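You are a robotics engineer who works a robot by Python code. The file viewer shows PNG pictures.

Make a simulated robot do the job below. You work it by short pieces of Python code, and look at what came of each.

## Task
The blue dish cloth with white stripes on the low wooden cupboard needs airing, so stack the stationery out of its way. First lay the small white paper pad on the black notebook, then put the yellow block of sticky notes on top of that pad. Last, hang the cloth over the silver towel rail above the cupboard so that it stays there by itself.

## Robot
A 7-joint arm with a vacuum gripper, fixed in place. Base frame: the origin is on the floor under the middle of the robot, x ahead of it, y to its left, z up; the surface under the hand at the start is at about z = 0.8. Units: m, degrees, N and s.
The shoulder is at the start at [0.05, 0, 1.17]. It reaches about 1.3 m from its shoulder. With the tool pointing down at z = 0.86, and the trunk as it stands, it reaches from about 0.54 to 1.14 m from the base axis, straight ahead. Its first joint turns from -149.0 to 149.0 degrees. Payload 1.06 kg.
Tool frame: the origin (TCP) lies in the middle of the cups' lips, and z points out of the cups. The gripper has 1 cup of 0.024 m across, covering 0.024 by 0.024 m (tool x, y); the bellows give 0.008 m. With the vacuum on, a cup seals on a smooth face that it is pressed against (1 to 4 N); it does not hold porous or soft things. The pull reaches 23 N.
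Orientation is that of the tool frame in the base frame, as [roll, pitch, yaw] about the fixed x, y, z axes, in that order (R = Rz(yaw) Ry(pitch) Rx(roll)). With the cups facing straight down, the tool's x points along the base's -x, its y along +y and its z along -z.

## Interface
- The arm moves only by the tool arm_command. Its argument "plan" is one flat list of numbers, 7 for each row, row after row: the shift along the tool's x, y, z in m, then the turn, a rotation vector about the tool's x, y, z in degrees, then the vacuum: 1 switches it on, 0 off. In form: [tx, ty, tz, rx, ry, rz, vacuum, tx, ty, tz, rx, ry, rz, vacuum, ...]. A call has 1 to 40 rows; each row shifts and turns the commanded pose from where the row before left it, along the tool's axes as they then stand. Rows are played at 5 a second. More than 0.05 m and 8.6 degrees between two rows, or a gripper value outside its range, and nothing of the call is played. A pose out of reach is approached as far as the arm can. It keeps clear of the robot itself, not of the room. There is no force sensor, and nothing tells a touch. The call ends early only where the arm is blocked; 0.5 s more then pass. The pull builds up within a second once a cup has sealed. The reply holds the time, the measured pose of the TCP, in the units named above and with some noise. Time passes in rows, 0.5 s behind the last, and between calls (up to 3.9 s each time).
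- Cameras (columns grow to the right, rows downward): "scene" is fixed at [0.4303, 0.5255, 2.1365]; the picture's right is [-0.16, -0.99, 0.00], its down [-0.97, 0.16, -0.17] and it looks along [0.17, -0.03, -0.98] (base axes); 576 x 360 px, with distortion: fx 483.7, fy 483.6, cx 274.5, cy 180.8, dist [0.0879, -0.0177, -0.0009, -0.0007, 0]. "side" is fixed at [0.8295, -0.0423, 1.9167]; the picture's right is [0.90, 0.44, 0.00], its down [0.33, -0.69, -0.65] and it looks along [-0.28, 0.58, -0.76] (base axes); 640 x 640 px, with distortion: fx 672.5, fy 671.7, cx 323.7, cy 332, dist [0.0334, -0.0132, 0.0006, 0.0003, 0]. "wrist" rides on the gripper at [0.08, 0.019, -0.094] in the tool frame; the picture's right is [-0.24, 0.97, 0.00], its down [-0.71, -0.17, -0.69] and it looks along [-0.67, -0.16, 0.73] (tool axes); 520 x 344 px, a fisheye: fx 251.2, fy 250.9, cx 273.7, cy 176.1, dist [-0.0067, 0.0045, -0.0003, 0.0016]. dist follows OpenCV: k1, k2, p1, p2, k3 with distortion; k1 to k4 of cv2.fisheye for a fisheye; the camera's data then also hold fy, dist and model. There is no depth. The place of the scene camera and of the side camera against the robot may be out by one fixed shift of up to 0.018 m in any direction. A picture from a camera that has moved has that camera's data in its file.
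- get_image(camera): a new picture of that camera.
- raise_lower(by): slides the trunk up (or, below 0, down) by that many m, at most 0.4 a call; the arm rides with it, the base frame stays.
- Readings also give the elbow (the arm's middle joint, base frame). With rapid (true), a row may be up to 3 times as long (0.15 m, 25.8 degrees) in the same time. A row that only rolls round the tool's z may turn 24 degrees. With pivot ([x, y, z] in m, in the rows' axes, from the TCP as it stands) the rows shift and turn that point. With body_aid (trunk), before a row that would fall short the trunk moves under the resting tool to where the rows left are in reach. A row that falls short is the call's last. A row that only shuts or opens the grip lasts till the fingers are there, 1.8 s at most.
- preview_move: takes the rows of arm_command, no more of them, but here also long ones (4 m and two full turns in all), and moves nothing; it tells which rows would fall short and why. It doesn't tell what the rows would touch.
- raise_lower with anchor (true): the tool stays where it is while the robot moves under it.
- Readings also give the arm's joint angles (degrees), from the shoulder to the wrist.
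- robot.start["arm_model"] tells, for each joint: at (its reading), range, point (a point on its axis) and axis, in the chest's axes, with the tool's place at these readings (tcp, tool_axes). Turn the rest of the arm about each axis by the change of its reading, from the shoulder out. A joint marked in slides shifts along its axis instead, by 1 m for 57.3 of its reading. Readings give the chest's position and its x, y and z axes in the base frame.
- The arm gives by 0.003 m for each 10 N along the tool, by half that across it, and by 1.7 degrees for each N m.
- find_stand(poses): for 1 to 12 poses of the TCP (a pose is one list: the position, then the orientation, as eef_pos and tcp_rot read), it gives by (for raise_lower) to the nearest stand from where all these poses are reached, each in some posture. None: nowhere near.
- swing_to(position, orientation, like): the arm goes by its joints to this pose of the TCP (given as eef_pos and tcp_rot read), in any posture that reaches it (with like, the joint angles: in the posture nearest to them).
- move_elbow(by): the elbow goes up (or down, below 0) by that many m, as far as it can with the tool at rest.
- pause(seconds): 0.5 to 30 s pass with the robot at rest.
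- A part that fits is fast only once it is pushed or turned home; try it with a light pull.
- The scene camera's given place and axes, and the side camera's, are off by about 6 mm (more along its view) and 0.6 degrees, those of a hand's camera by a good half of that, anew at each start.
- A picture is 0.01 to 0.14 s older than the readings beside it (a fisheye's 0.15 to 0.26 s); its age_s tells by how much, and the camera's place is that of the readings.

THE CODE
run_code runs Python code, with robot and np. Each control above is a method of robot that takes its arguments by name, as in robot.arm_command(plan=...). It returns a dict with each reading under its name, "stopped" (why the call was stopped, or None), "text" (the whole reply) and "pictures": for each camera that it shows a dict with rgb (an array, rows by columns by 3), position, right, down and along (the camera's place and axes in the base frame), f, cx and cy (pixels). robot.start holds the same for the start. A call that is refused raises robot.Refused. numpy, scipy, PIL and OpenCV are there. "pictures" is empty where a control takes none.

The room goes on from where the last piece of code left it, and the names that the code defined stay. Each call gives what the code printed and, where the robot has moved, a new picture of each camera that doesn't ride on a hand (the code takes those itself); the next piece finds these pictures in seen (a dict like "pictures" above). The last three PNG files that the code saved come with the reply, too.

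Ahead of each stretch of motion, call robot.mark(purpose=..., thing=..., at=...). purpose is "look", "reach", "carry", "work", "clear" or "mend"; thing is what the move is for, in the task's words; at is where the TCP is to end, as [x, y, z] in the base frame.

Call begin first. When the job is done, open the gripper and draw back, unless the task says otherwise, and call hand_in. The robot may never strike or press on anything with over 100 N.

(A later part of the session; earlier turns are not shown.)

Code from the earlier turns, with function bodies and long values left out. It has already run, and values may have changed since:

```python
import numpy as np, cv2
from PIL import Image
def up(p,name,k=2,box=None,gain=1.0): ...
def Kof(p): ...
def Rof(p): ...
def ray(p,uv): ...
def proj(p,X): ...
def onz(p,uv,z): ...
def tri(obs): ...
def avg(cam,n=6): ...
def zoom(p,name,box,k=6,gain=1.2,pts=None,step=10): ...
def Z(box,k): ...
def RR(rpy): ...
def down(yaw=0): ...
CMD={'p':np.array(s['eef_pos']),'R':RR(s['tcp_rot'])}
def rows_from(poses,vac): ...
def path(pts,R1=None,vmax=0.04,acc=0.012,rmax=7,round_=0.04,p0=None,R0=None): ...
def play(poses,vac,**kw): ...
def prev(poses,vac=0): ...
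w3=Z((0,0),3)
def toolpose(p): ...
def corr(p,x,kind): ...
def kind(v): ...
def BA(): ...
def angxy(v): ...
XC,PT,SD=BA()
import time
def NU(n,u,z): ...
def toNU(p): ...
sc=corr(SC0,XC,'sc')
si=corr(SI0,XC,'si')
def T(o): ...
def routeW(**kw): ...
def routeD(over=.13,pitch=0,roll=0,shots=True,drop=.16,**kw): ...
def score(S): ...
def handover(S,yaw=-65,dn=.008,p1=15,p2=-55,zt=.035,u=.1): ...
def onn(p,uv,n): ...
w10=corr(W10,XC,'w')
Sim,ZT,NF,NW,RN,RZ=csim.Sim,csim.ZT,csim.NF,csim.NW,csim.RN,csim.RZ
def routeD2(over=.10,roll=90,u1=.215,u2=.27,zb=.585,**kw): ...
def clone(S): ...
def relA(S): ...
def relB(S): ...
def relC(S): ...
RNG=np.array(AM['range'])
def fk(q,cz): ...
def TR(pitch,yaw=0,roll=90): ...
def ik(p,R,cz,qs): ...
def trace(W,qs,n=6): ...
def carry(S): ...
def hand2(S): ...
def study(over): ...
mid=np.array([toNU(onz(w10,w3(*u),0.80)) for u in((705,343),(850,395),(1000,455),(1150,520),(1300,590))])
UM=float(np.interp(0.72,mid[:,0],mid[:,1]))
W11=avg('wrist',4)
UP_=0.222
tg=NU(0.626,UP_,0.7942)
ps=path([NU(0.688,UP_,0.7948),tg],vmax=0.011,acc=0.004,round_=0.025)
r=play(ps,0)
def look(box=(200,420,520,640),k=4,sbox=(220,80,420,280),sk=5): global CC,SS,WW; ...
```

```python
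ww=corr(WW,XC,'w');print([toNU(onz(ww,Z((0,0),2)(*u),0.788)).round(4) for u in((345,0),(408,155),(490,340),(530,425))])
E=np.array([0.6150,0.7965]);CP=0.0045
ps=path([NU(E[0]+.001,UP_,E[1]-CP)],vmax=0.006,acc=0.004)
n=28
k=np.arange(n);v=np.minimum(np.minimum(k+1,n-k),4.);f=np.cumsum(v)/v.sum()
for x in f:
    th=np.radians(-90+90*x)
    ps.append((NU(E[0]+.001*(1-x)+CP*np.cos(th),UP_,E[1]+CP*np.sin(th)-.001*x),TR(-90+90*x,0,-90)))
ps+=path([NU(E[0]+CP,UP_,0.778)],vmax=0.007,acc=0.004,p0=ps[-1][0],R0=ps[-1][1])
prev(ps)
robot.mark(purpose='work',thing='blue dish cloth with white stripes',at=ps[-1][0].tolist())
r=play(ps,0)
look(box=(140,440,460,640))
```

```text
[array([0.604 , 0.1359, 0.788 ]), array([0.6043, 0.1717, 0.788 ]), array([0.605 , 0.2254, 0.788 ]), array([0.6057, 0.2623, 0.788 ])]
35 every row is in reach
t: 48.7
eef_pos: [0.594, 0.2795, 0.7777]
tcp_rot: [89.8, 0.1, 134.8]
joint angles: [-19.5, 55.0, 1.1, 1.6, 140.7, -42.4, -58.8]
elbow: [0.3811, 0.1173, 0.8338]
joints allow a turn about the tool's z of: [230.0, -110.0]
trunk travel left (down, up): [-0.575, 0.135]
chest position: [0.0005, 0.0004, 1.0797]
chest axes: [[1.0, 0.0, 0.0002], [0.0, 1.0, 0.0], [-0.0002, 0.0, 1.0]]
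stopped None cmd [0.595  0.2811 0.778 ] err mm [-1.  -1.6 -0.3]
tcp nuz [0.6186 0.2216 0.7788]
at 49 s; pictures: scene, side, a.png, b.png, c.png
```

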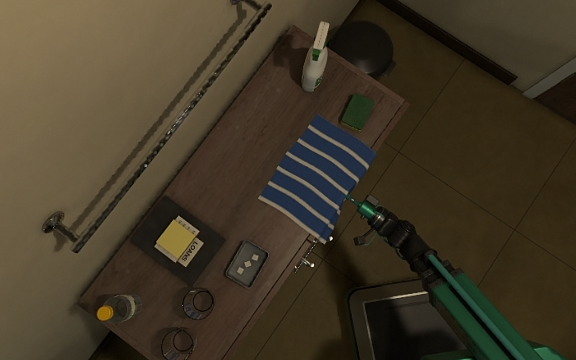

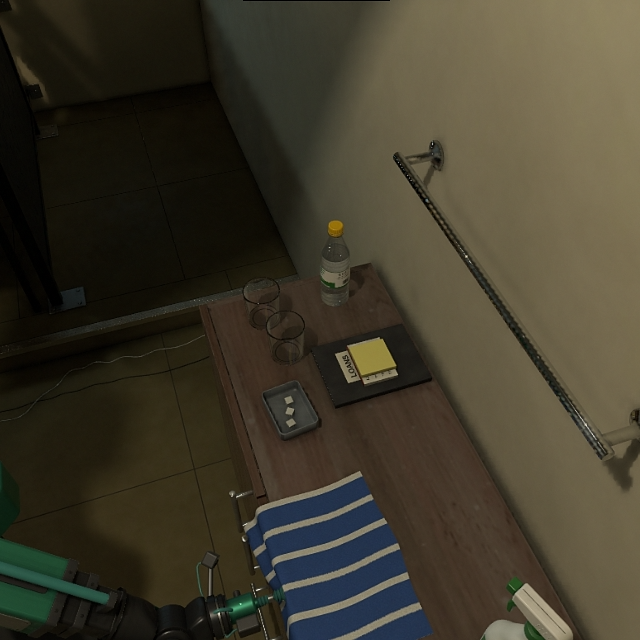

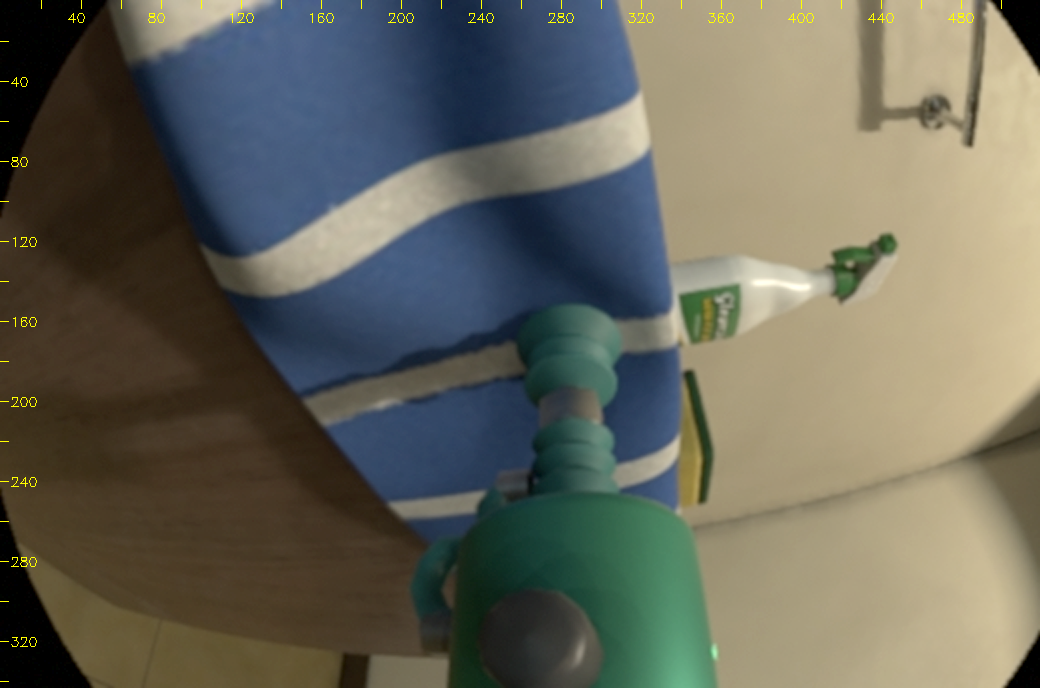

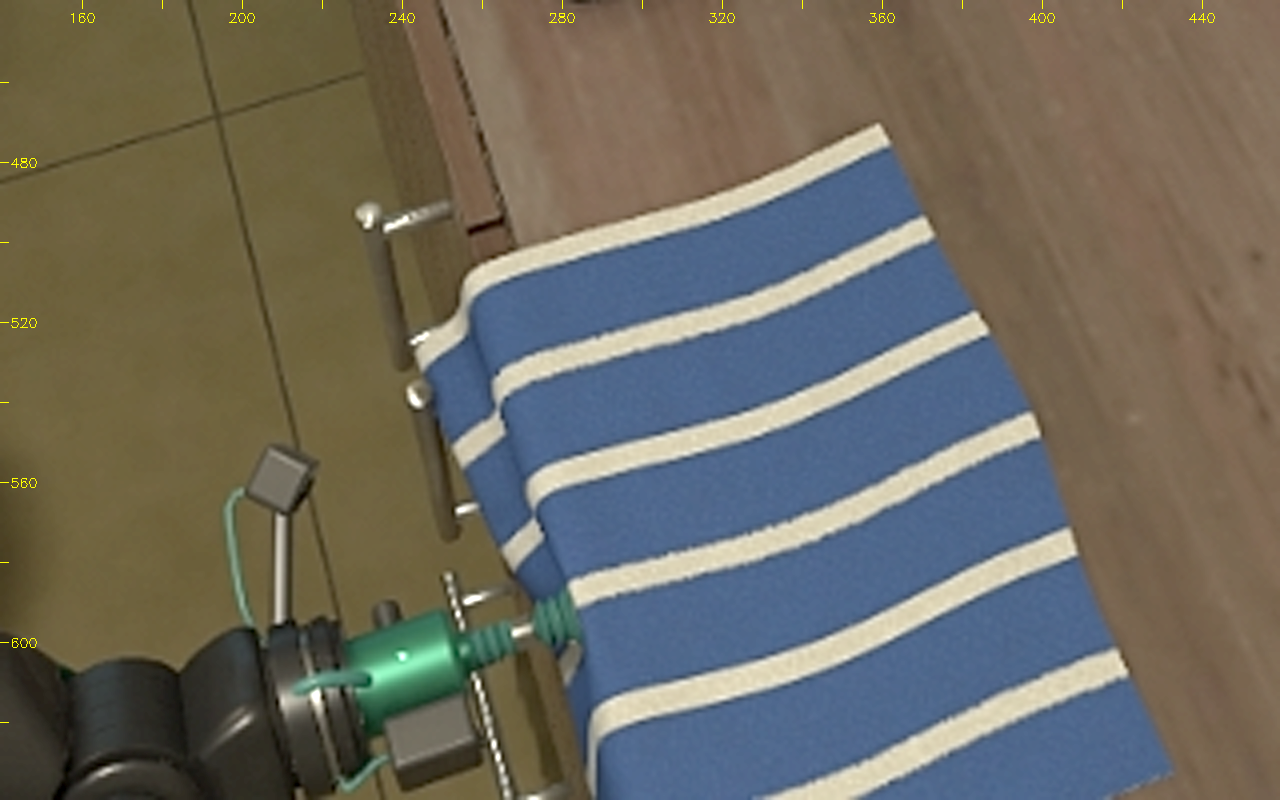

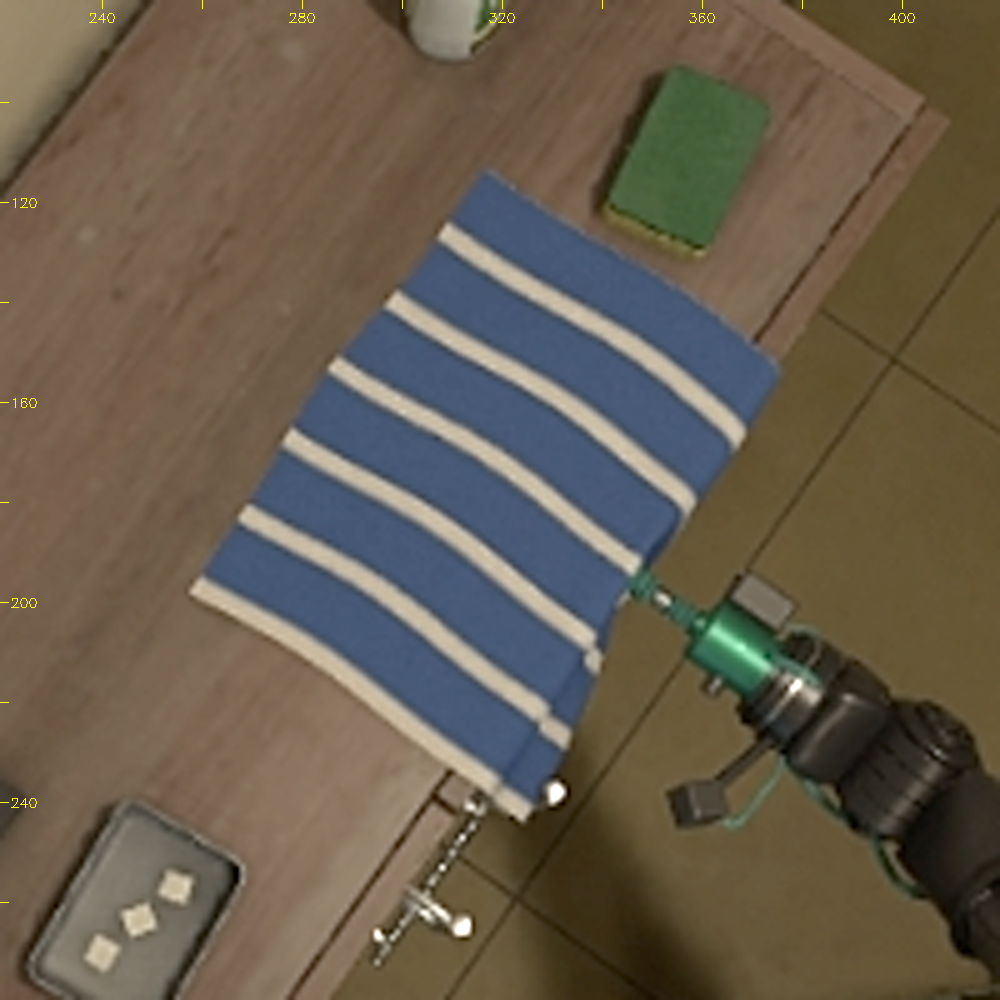

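```python
def startD(**kw):
    S=Sim(u0=.0225,n0=.648,**kw);roll=-90
    S.put([.72,.1725,ZT+.008,-90,0,roll]);S.wait(.05);S.pinch(4,rot=True)
    S.go([.688,.222,ZT+.008,-90,0,roll],.7);S.go([NF+.004,.222,ZT+.008,-90,0,roll],.8)
    S.go([NF-.004,.222,ZT+.004,-45,0,roll],.5);S.go([NF-.008,.222,ZT-.005,0,0,roll],.5);S.go([NF-.008,.222,.778,0,0,roll],.4);return S
PAR3=[dict(c=.012,mu_r=.5,mu_t=.5),dict(c=.015,mu_t=.35,mu_c=.9,mu_r=.35,selfc=False),dict(c=.014,mu_r=.7,mu_t=.7,seed=2,selfc=False)]
ST=[startD(**kw) for kw in PAR3]
def slide(S,W):
    S=clone(S);mx=0;q=np.array([.222,.778])
    for w in W:
        w=np.array(w);n=max(1,int(np.linalg.norm(w-q)/.02))
        for k in range(n):
            p=q+(w-q)*(k+1)/n;S.go([NF-.008,p[0],p[1],0,0,-90],.28)
            X=S.x.reshape(-1,3);m=(X[:,0]>.685)&(X[:,0]<.765)
            if m.any(): mx=max(mx,(-X[m,1]).max())
        q=w;S.shot(str(w),sz=200)
    S.wait(.3);X=S.x.reshape(-1,3);return S,round(float((-X[:,1]>q[0]).mean()),2),round(float(mx),3)
rows=[];t=time.time()
for W in([(.222,.72),(.222,.68),(.28,.57)],[(.245,.74),(.275,.70),(.275,.57)],[(.275,.755),(.285,.70),(.275,.57)]):
    ims=[]
    for S in ST:
        Q,fr,mx=slide(S,W);ims+=Q.shots;print(W,'right share',fr,'max u by sponge',mx,round(time.time()-t))
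    rows.append(np.hstack(ims)[200:])
Image.fromarray(np.vstack(rows)).save('a.png')
```

```text
[(0.222, 0.72), (0.222, 0.68), (0.28, 0.57)] right share 0.51 max u by sponge 0.382 4
[(0.222, 0.72), (0.222, 0.68), (0.28, 0.57)] right share 0.52 max u by sponge 0.4 8
[(0.222, 0.72), (0.222, 0.68), (0.28, 0.57)] right share 0.24 max u by sponge 0.367 12
[(0.245, 0.74), (0.275, 0.7), (0.275, 0.57)] right share 0.49 max u by sponge 0.388 17
[(0.245, 0.74), (0.275, 0.7), (0.275, 0.57)] right share 0.48 max u by sponge 0.392 21
[(0.245, 0.74), (0.275, 0.7), (0.275, 0.57)] right share 0.34 max u by sponge 0.369 27
[(0.275, 0.755), (0.285, 0.7), (0.275, 0.57)] right share 0.49 max u by sponge 0.404 33
[(0.275, 0.755), (0.285, 0.7), (0.275, 0.57)] right share 0.51 max u by sponge 0.406 38
[(0.275, 0.755), (0.285, 0.7), (0.275, 0.57)] right share 0.52 max u by sponge 0.398 42
at 49 s; pictures: a.png
```

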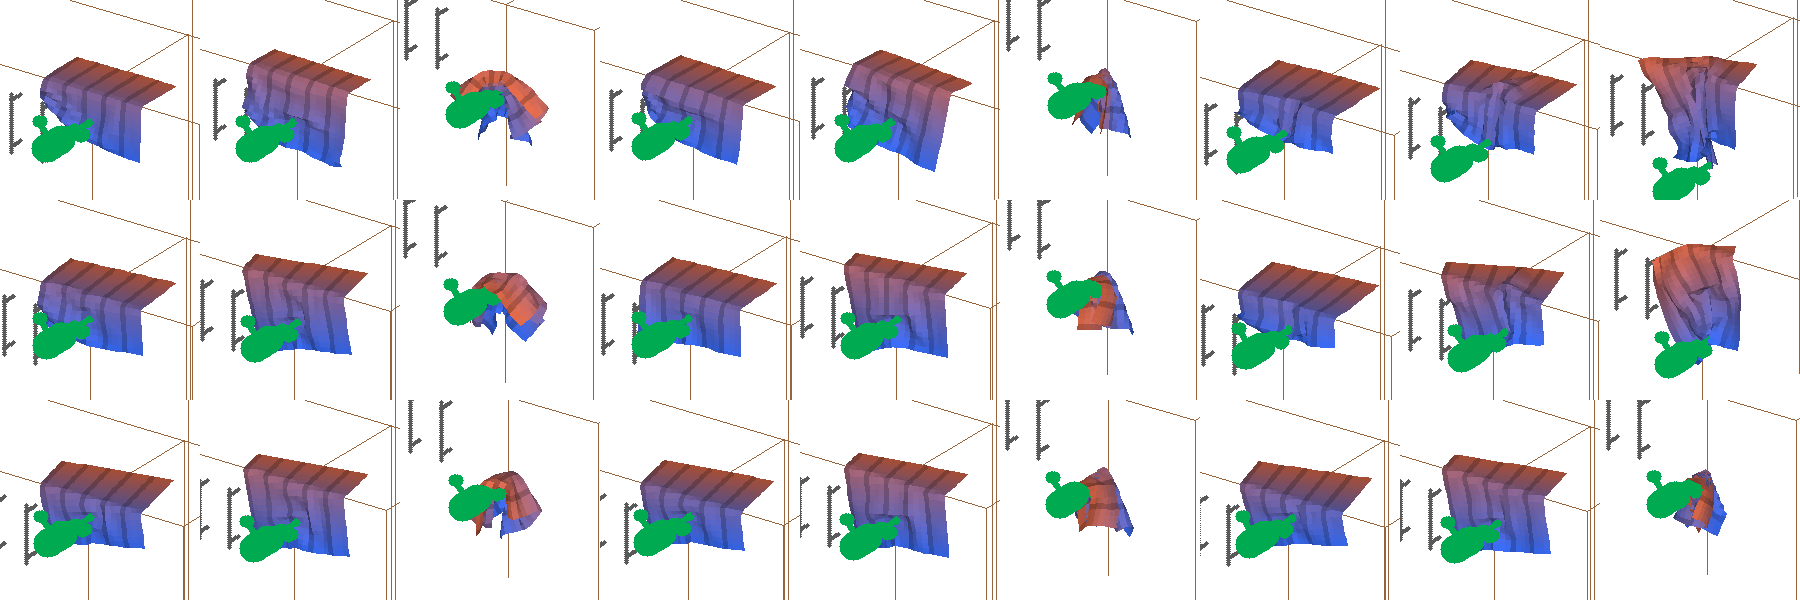

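```python
ND=0.6205
tg=NU(ND,0.25,0.735)
robot.mark(purpose='work',thing='blue dish cloth with white stripes',at=tg.tolist())
r=play(path([tg],vmax=0.009,acc=0.004),0)
look(box=(140,440,460,640),k=3,sk=4)
```

```text
t: 51.2
eef_pos: [0.6126, 0.261, 0.7339]
tcp_rot: [89.8, 0.2, 134.8]
joint angles: [-16.2, 52.2, 2.1, 2.6, 138.6, -46.2, -58.5]
elbow: [0.3991, 0.1024, 0.7971]
joints allow a turn about the tool's z of: [230.0, -110.0]
trunk travel left (down, up): [-0.575, 0.135]
chest position: [0.0005, 0.0004, 1.0797]
chest axes: [[1.0, 0.0, 0.0002], [0.0, 1.0, 0.0], [-0.0002, 0.0, 1.0]]
stopped None cmd [0.6155 0.262  0.735 ] err mm [-2.9 -1.  -1.1]
tcp nuz [0.6186 0.251  0.7359]
at 52 s; pictures: scene, side, a.png, b.png, c.png
```

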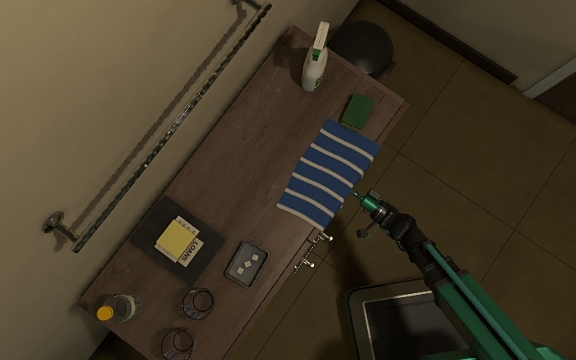

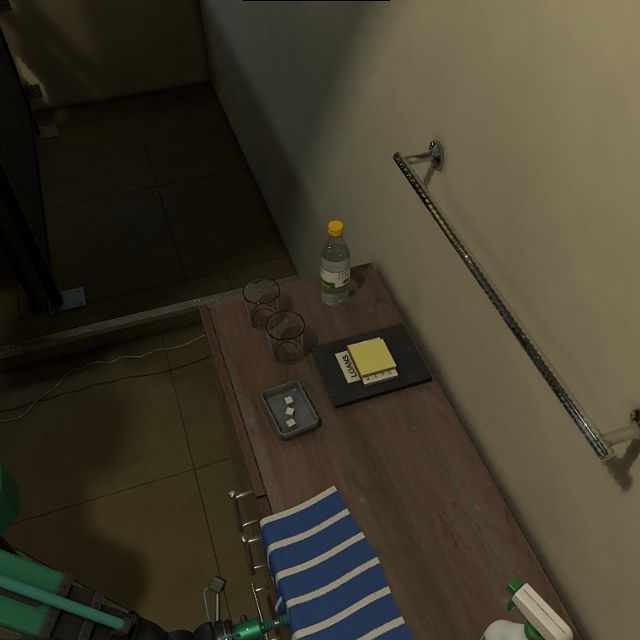

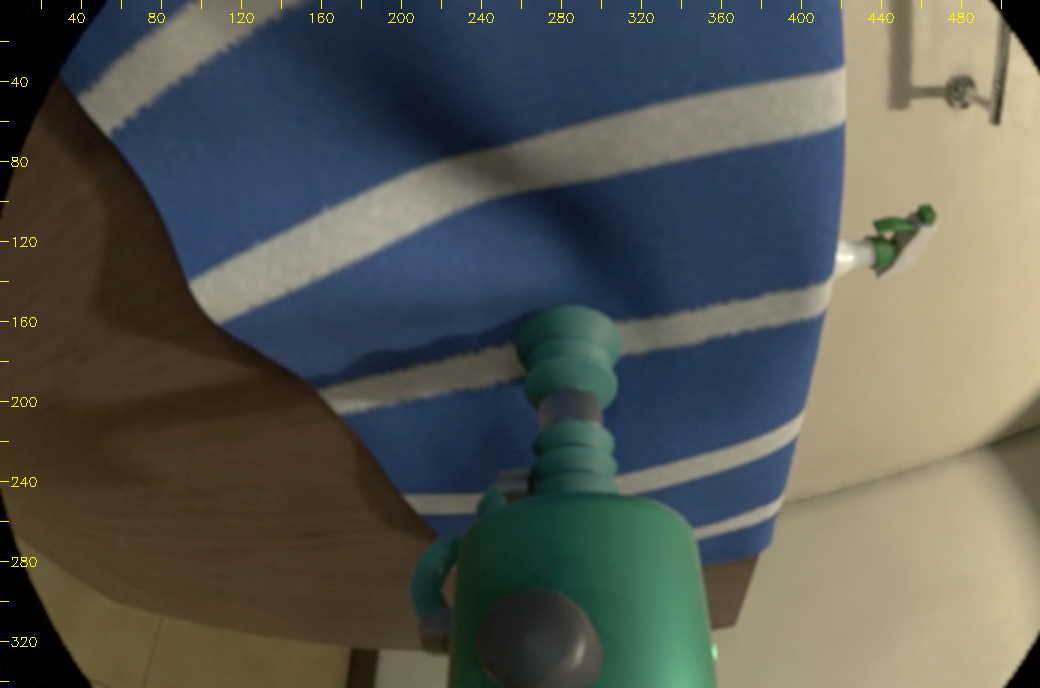

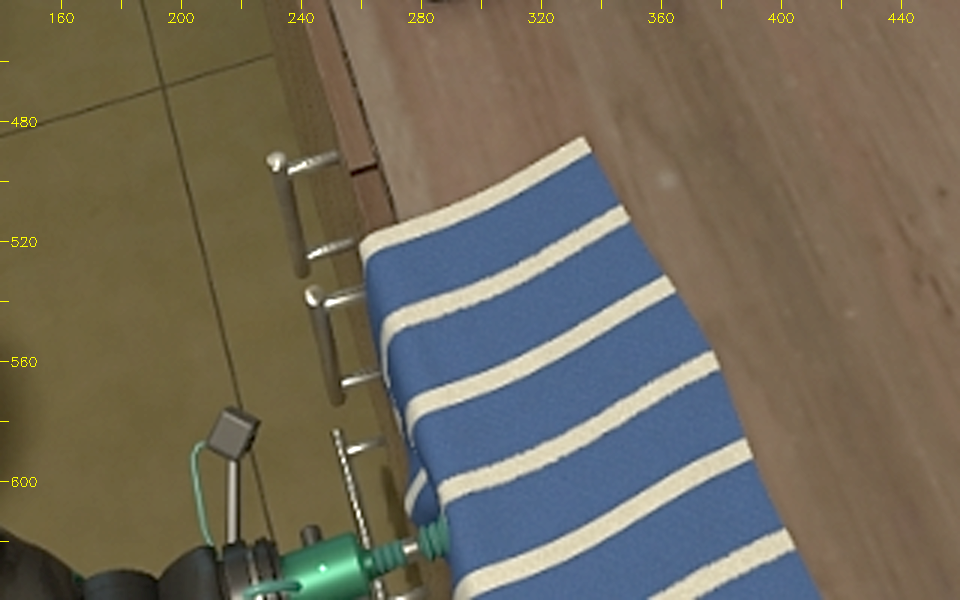

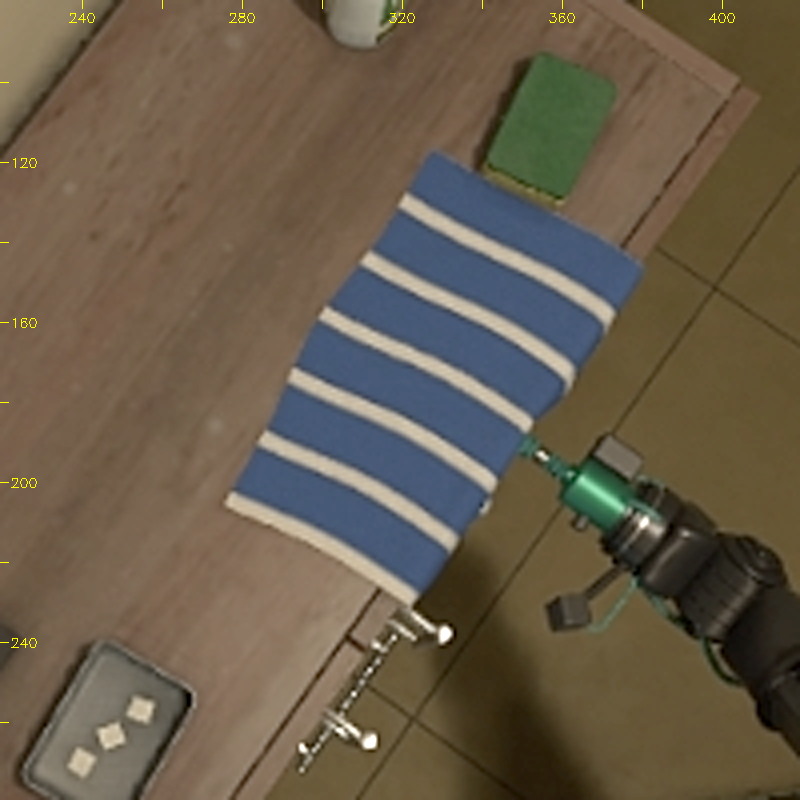

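```python
ND=0.621
tg=NU(ND,0.262,0.595)
ps=path([NU(ND,0.262,0.70),tg],vmax=0.009,acc=0.004,round_=0.02)
prev(ps)
robot.mark(purpose='work',thing='blue dish cloth with white stripes',at=tg.tolist())
r=play(ps,0)
look(box=(140,500,400,640),k=4,sbox=(290,120,420,270),sk=7)
```

```text
18 every row is in reach
t: 55.6
eef_pos: [0.6242, 0.253, 0.595]
tcp_rot: [89.8, 0.2, 134.8]
joint angles: [-15.0, 43.0, 5.0, 5.5, 142.0, -53.9, -65.2]
elbow: [0.422, 0.1014, 0.6705]
joints allow a turn about the tool's z of: [230.0, -100.0]
trunk travel left (down, up): [-0.575, 0.135]
chest position: [0.0005, 0.0003, 1.0797]
chest axes: [[1.0, -0.0001, 0.0002], [0.0001, 1.0, 0.0001], [-0.0002, -0.0001, 1.0]]
stopped None cmd [0.6244 0.2539 0.595 ] err mm [-0.2 -0.9  0. ]
tcp nuz [0.6209 0.2629 0.5967]
at 56 s; pictures: scene, side, a.png, b.png, c.png
```

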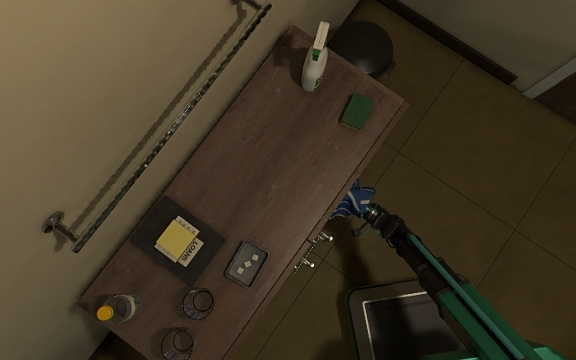

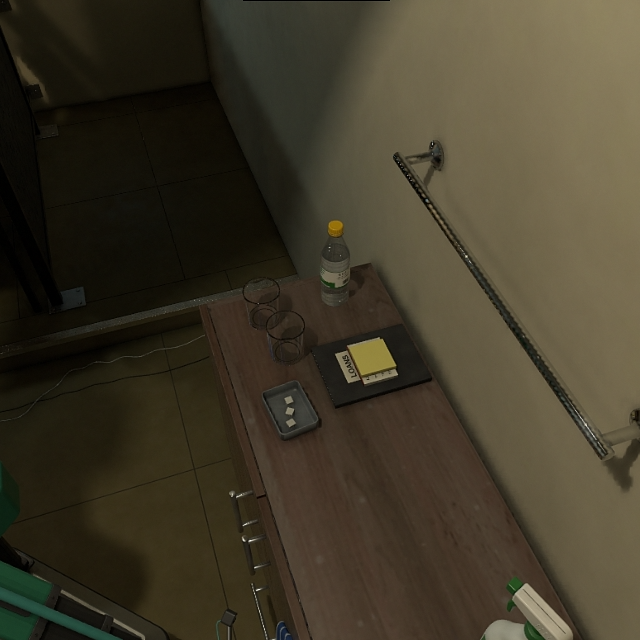

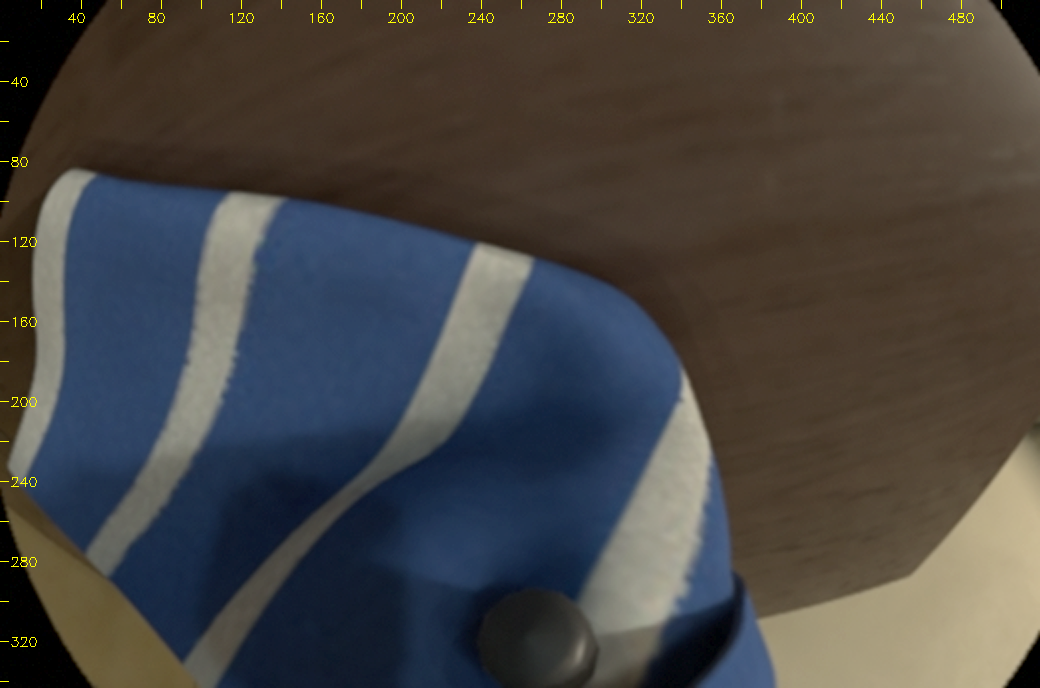

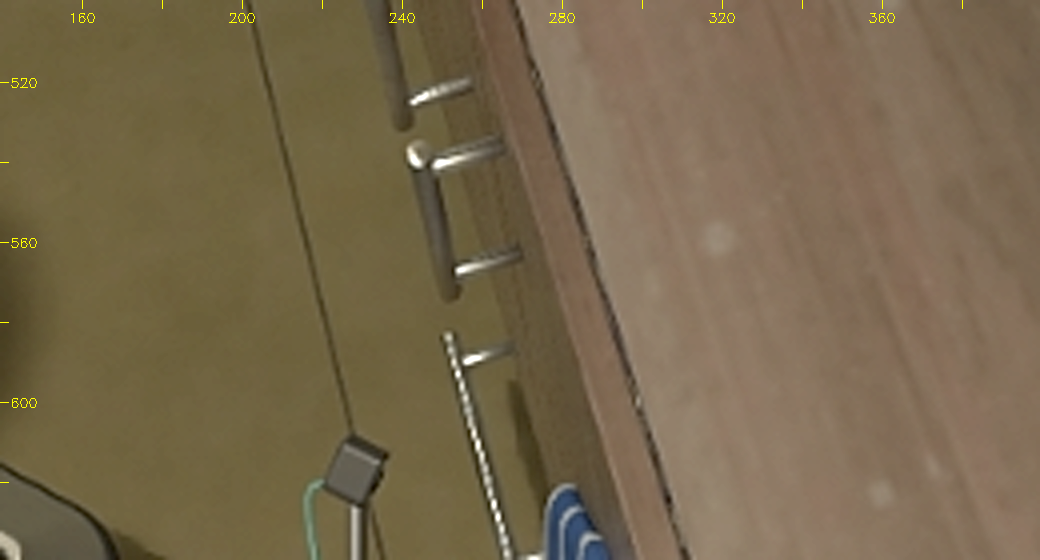

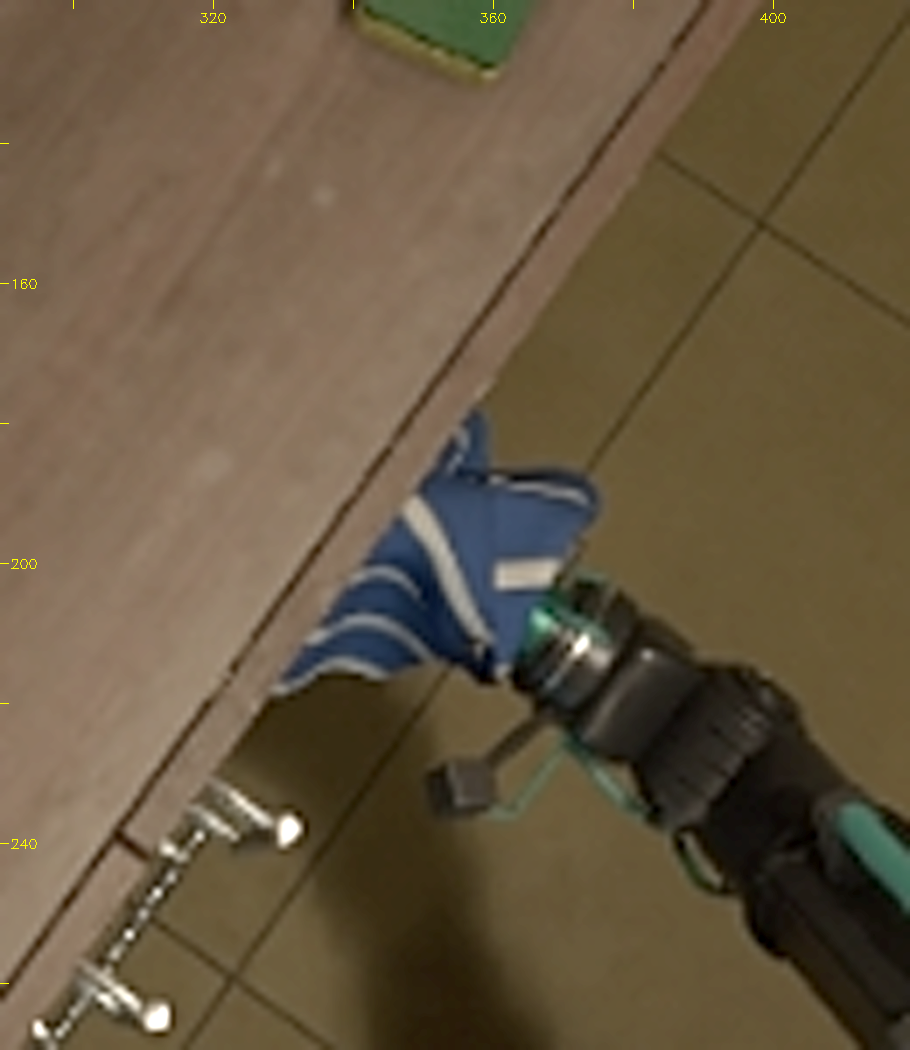

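```python
WD=WW;CD=CC
ps=path([NU(0.6155,0.262,0.612)],TR(26,0,-90),vmax=0.006,acc=0.003,rmax=4)
ps+=path([NU(0.595,0.264,0.632)],TR(32,2,-90),vmax=0.007,acc=0.003,rmax=3,p0=ps[-1][0],R0=ps[-1][1])
prev(ps)
robot.mark(purpose='carry',thing='blue dish cloth with white stripes',at=ps[-1][0].tolist())
r=play(ps,0)
look(box=(140,500,400,640),k=4,sbox=(290,120,420,270),sk=7)
```

```text
16 every row is in reach
t: 59.3
eef_pos: [0.6071, 0.2334, 0.6316]
tcp_rot: [57.9, 0.1, 136.8]
joint angles: [-14.4, 39.9, 6.6, 7.0, 152.8, -87.2, -69.9]
elbow: [0.4296, 0.0994, 0.6062]
joints allow a turn about the tool's z of: [240.0, -100.0]
trunk travel left (down, up): [-0.575, 0.135]
chest position: [0.0007, 0.0005, 1.0797]
chest axes: [[1.0, 0.0, 0.0], [0.0, 1.0, -0.0001], [0.0, 0.0001, 1.0]]
stopped None cmd [0.6074 0.2341 0.632 ] err mm [-0.3 -0.7 -0.4]
tcp nuz [0.5953 0.2638 0.6322]
at 59 s; pictures: scene, side, a.png, b.png, c.png
```

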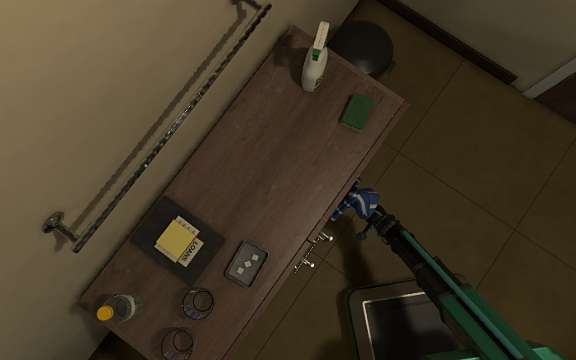

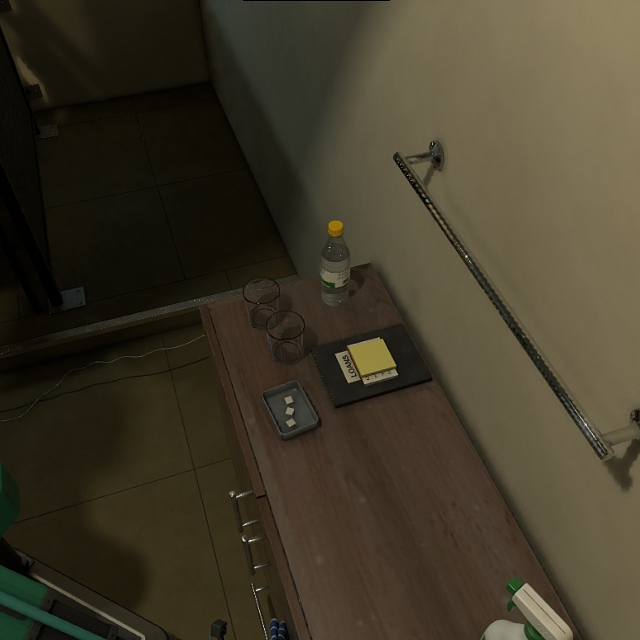

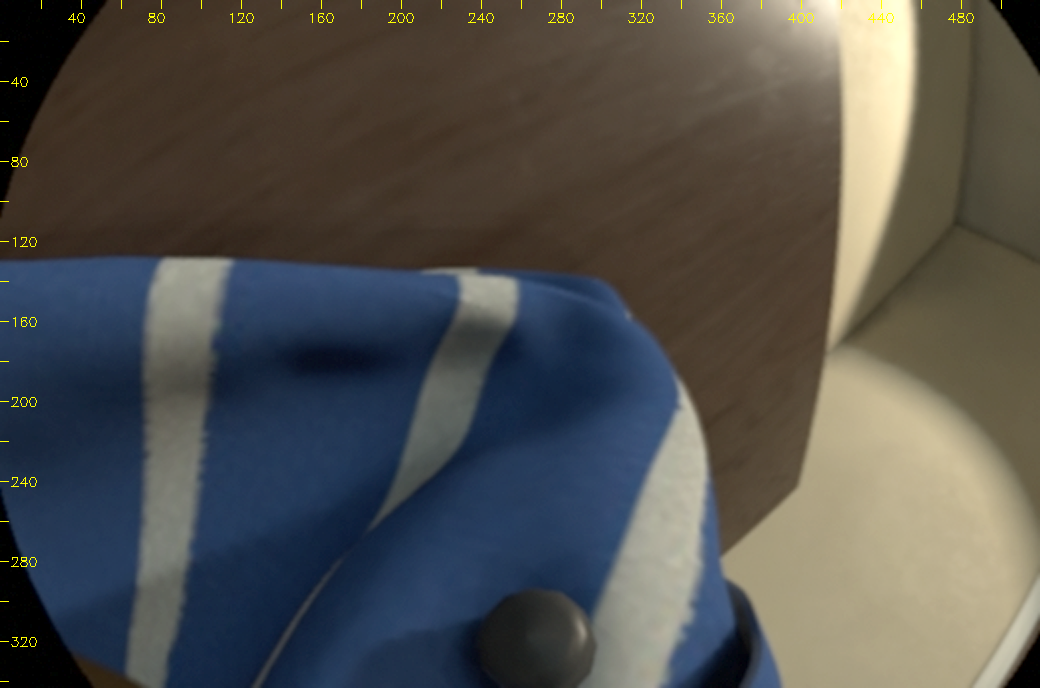

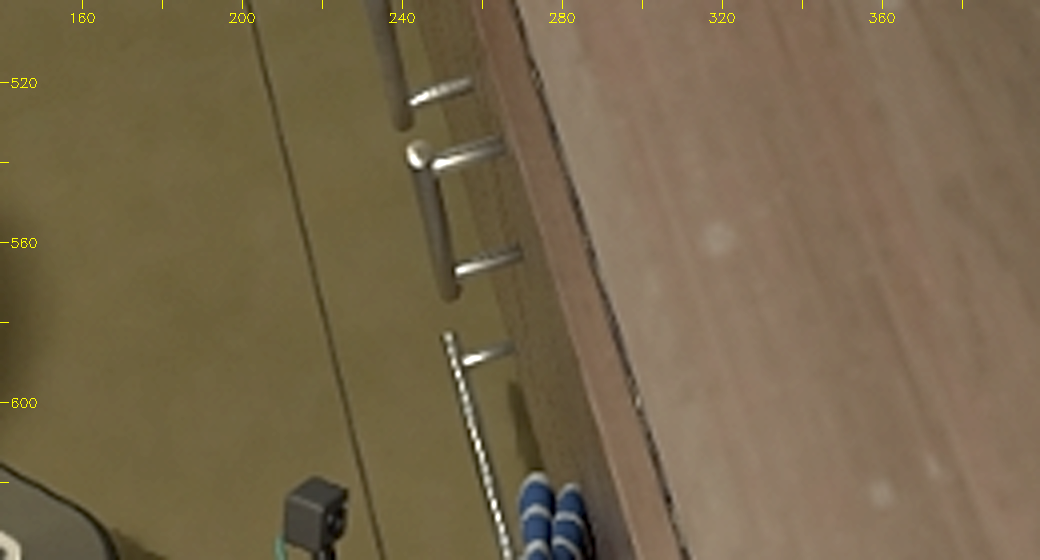

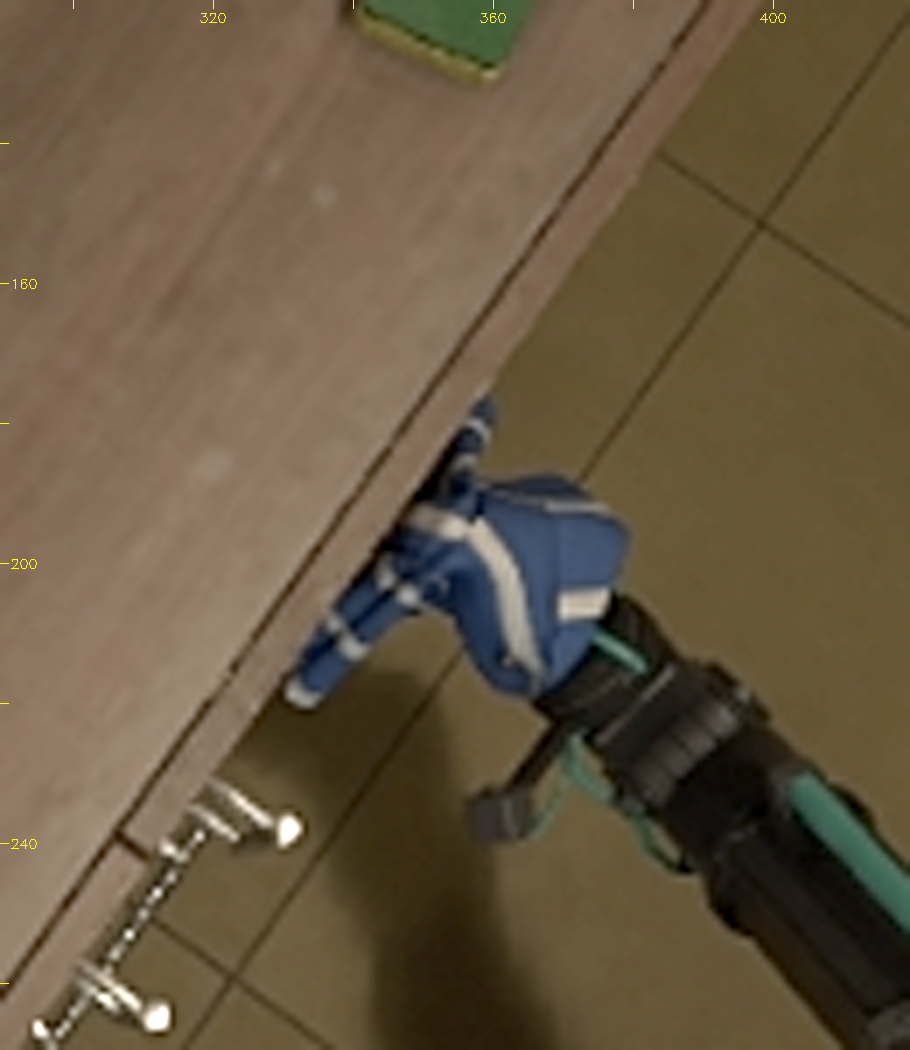

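```python
from scipy.ndimage import gaussian_filter1d
CUR=np.array([0.595,0.264,0.632,32,2,-90.])
def flow(W,v=0.022,w=3.5,ramp=4,sm=2.0):
    W=np.array([CUR]+[list(x) for x in W],float);d=np.diff(W,axis=0)
    T_=np.r_[0,np.cumsum(np.maximum(np.linalg.norm(d[:,:3],axis=1)/v,np.linalg.norm(d[:,3:],axis=1)/w))]
    tt=np.arange(-30,T_[-1]+30,.05);D=np.stack([np.interp(tt,T_,W[:,j]) for j in range(6)],1)
    for j in range(6):
        D[tt<0,j]=W[0,j]+tt[tt<0]*d[0,j]/T_[1];D[tt>T_[-1],j]=W[-1,j]+(tt[tt>T_[-1]]-T_[-1])*d[-1,j]/(T_[-1]-T_[-2])
    D=gaussian_filter1d(D,sm/.05,axis=0)
    n=int(np.ceil(T_[-1]+ramp-1));k=np.arange(n);vv=np.minimum(np.minimum(k+1,n-k),float(ramp));f=np.cumsum(vv)/vv.sum()
    Q=np.stack([np.interp(f*T_[-1],tt,D[:,j]) for j in range(6)],1);Q+=(W[-1]-Q[-1])*f[:,None]**3
    return [(NU(*q[:3]),TR(*q[3:])) for q in Q],Q
W=[(.555,.285,.72,35,12,-90),(.56,.28,1.03,35,25,-90),(.80,.05,1.36,33,58,-90)]
ps,Q=flow(W,v=0.026,ramp=5)
prev(ps)
qs=np.array(r['joint angles']);lo=np.full(7,1e3);hi=-lo
for p,R in ps: qs=ik(p,R,1.08,qs);lo=np.minimum(lo,qs);hi=np.maximum(hi,qs)
print(lo.round(1),hi.round(1))
assert len(ps)<=40 and (lo>RNG[:,0]).all() and (hi<RNG[:,1]).all()
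robot.mark(purpose='carry',thing='blue dish cloth with white stripes',at=ps[-1][0].tolist())
r=play(ps,0);CUR=Q[-1]
def lookat(p,hs=130,hc=75):
    u=proj(si,p).astype(int);c=proj(sc,p).astype(int)
    look(box=(max(u[0]-hs,0),max(u[1]-hs,0),min(u[0]+hs,640),min(u[1]+hs,640)),k=4,sbox=(max(c[0]-hc,0),max(c[1]-hc,0),c[0]+hc,min(c[1]+hc,360)),sk=6)
lookat(CMD['p']-[0,0,.05])
```

```text
38 every row is in reach
[-32.4  40.1   1.2   1.2 120.2 -90.5 -69.2] [ -6.2 104.1   6.8   6.8 152.1 -66.2   1.8]
t: 67.4
eef_pos: [0.5998, 0.53, 1.3591]
tcp_rot: [57.0, 0.0, -167.2]
joint angles: [-32.5, 104.1, 6.6, 6.9, 120.1, -65.9, 1.7]
elbow: [0.5543, 0.3194, 1.2307]
joints allow a turn about the tool's z of: [170.0, -170.0]
trunk travel left (down, up): [-0.575, 0.135]
chest position: [0.0006, 0.0006, 1.0797]
chest axes: [[1.0, 0.0, 0.0001], [0.0, 1.0, -0.0002], [-0.0001, 0.0002, 1.0]]
stopped None cmd [0.601  0.5303 1.36  ] err mm [-1.2 -0.3 -0.9]
tcp nuz [0.8001 0.0494 1.3586]
at 68 s; pictures: scene, side, a.png, b.png, c.png
```

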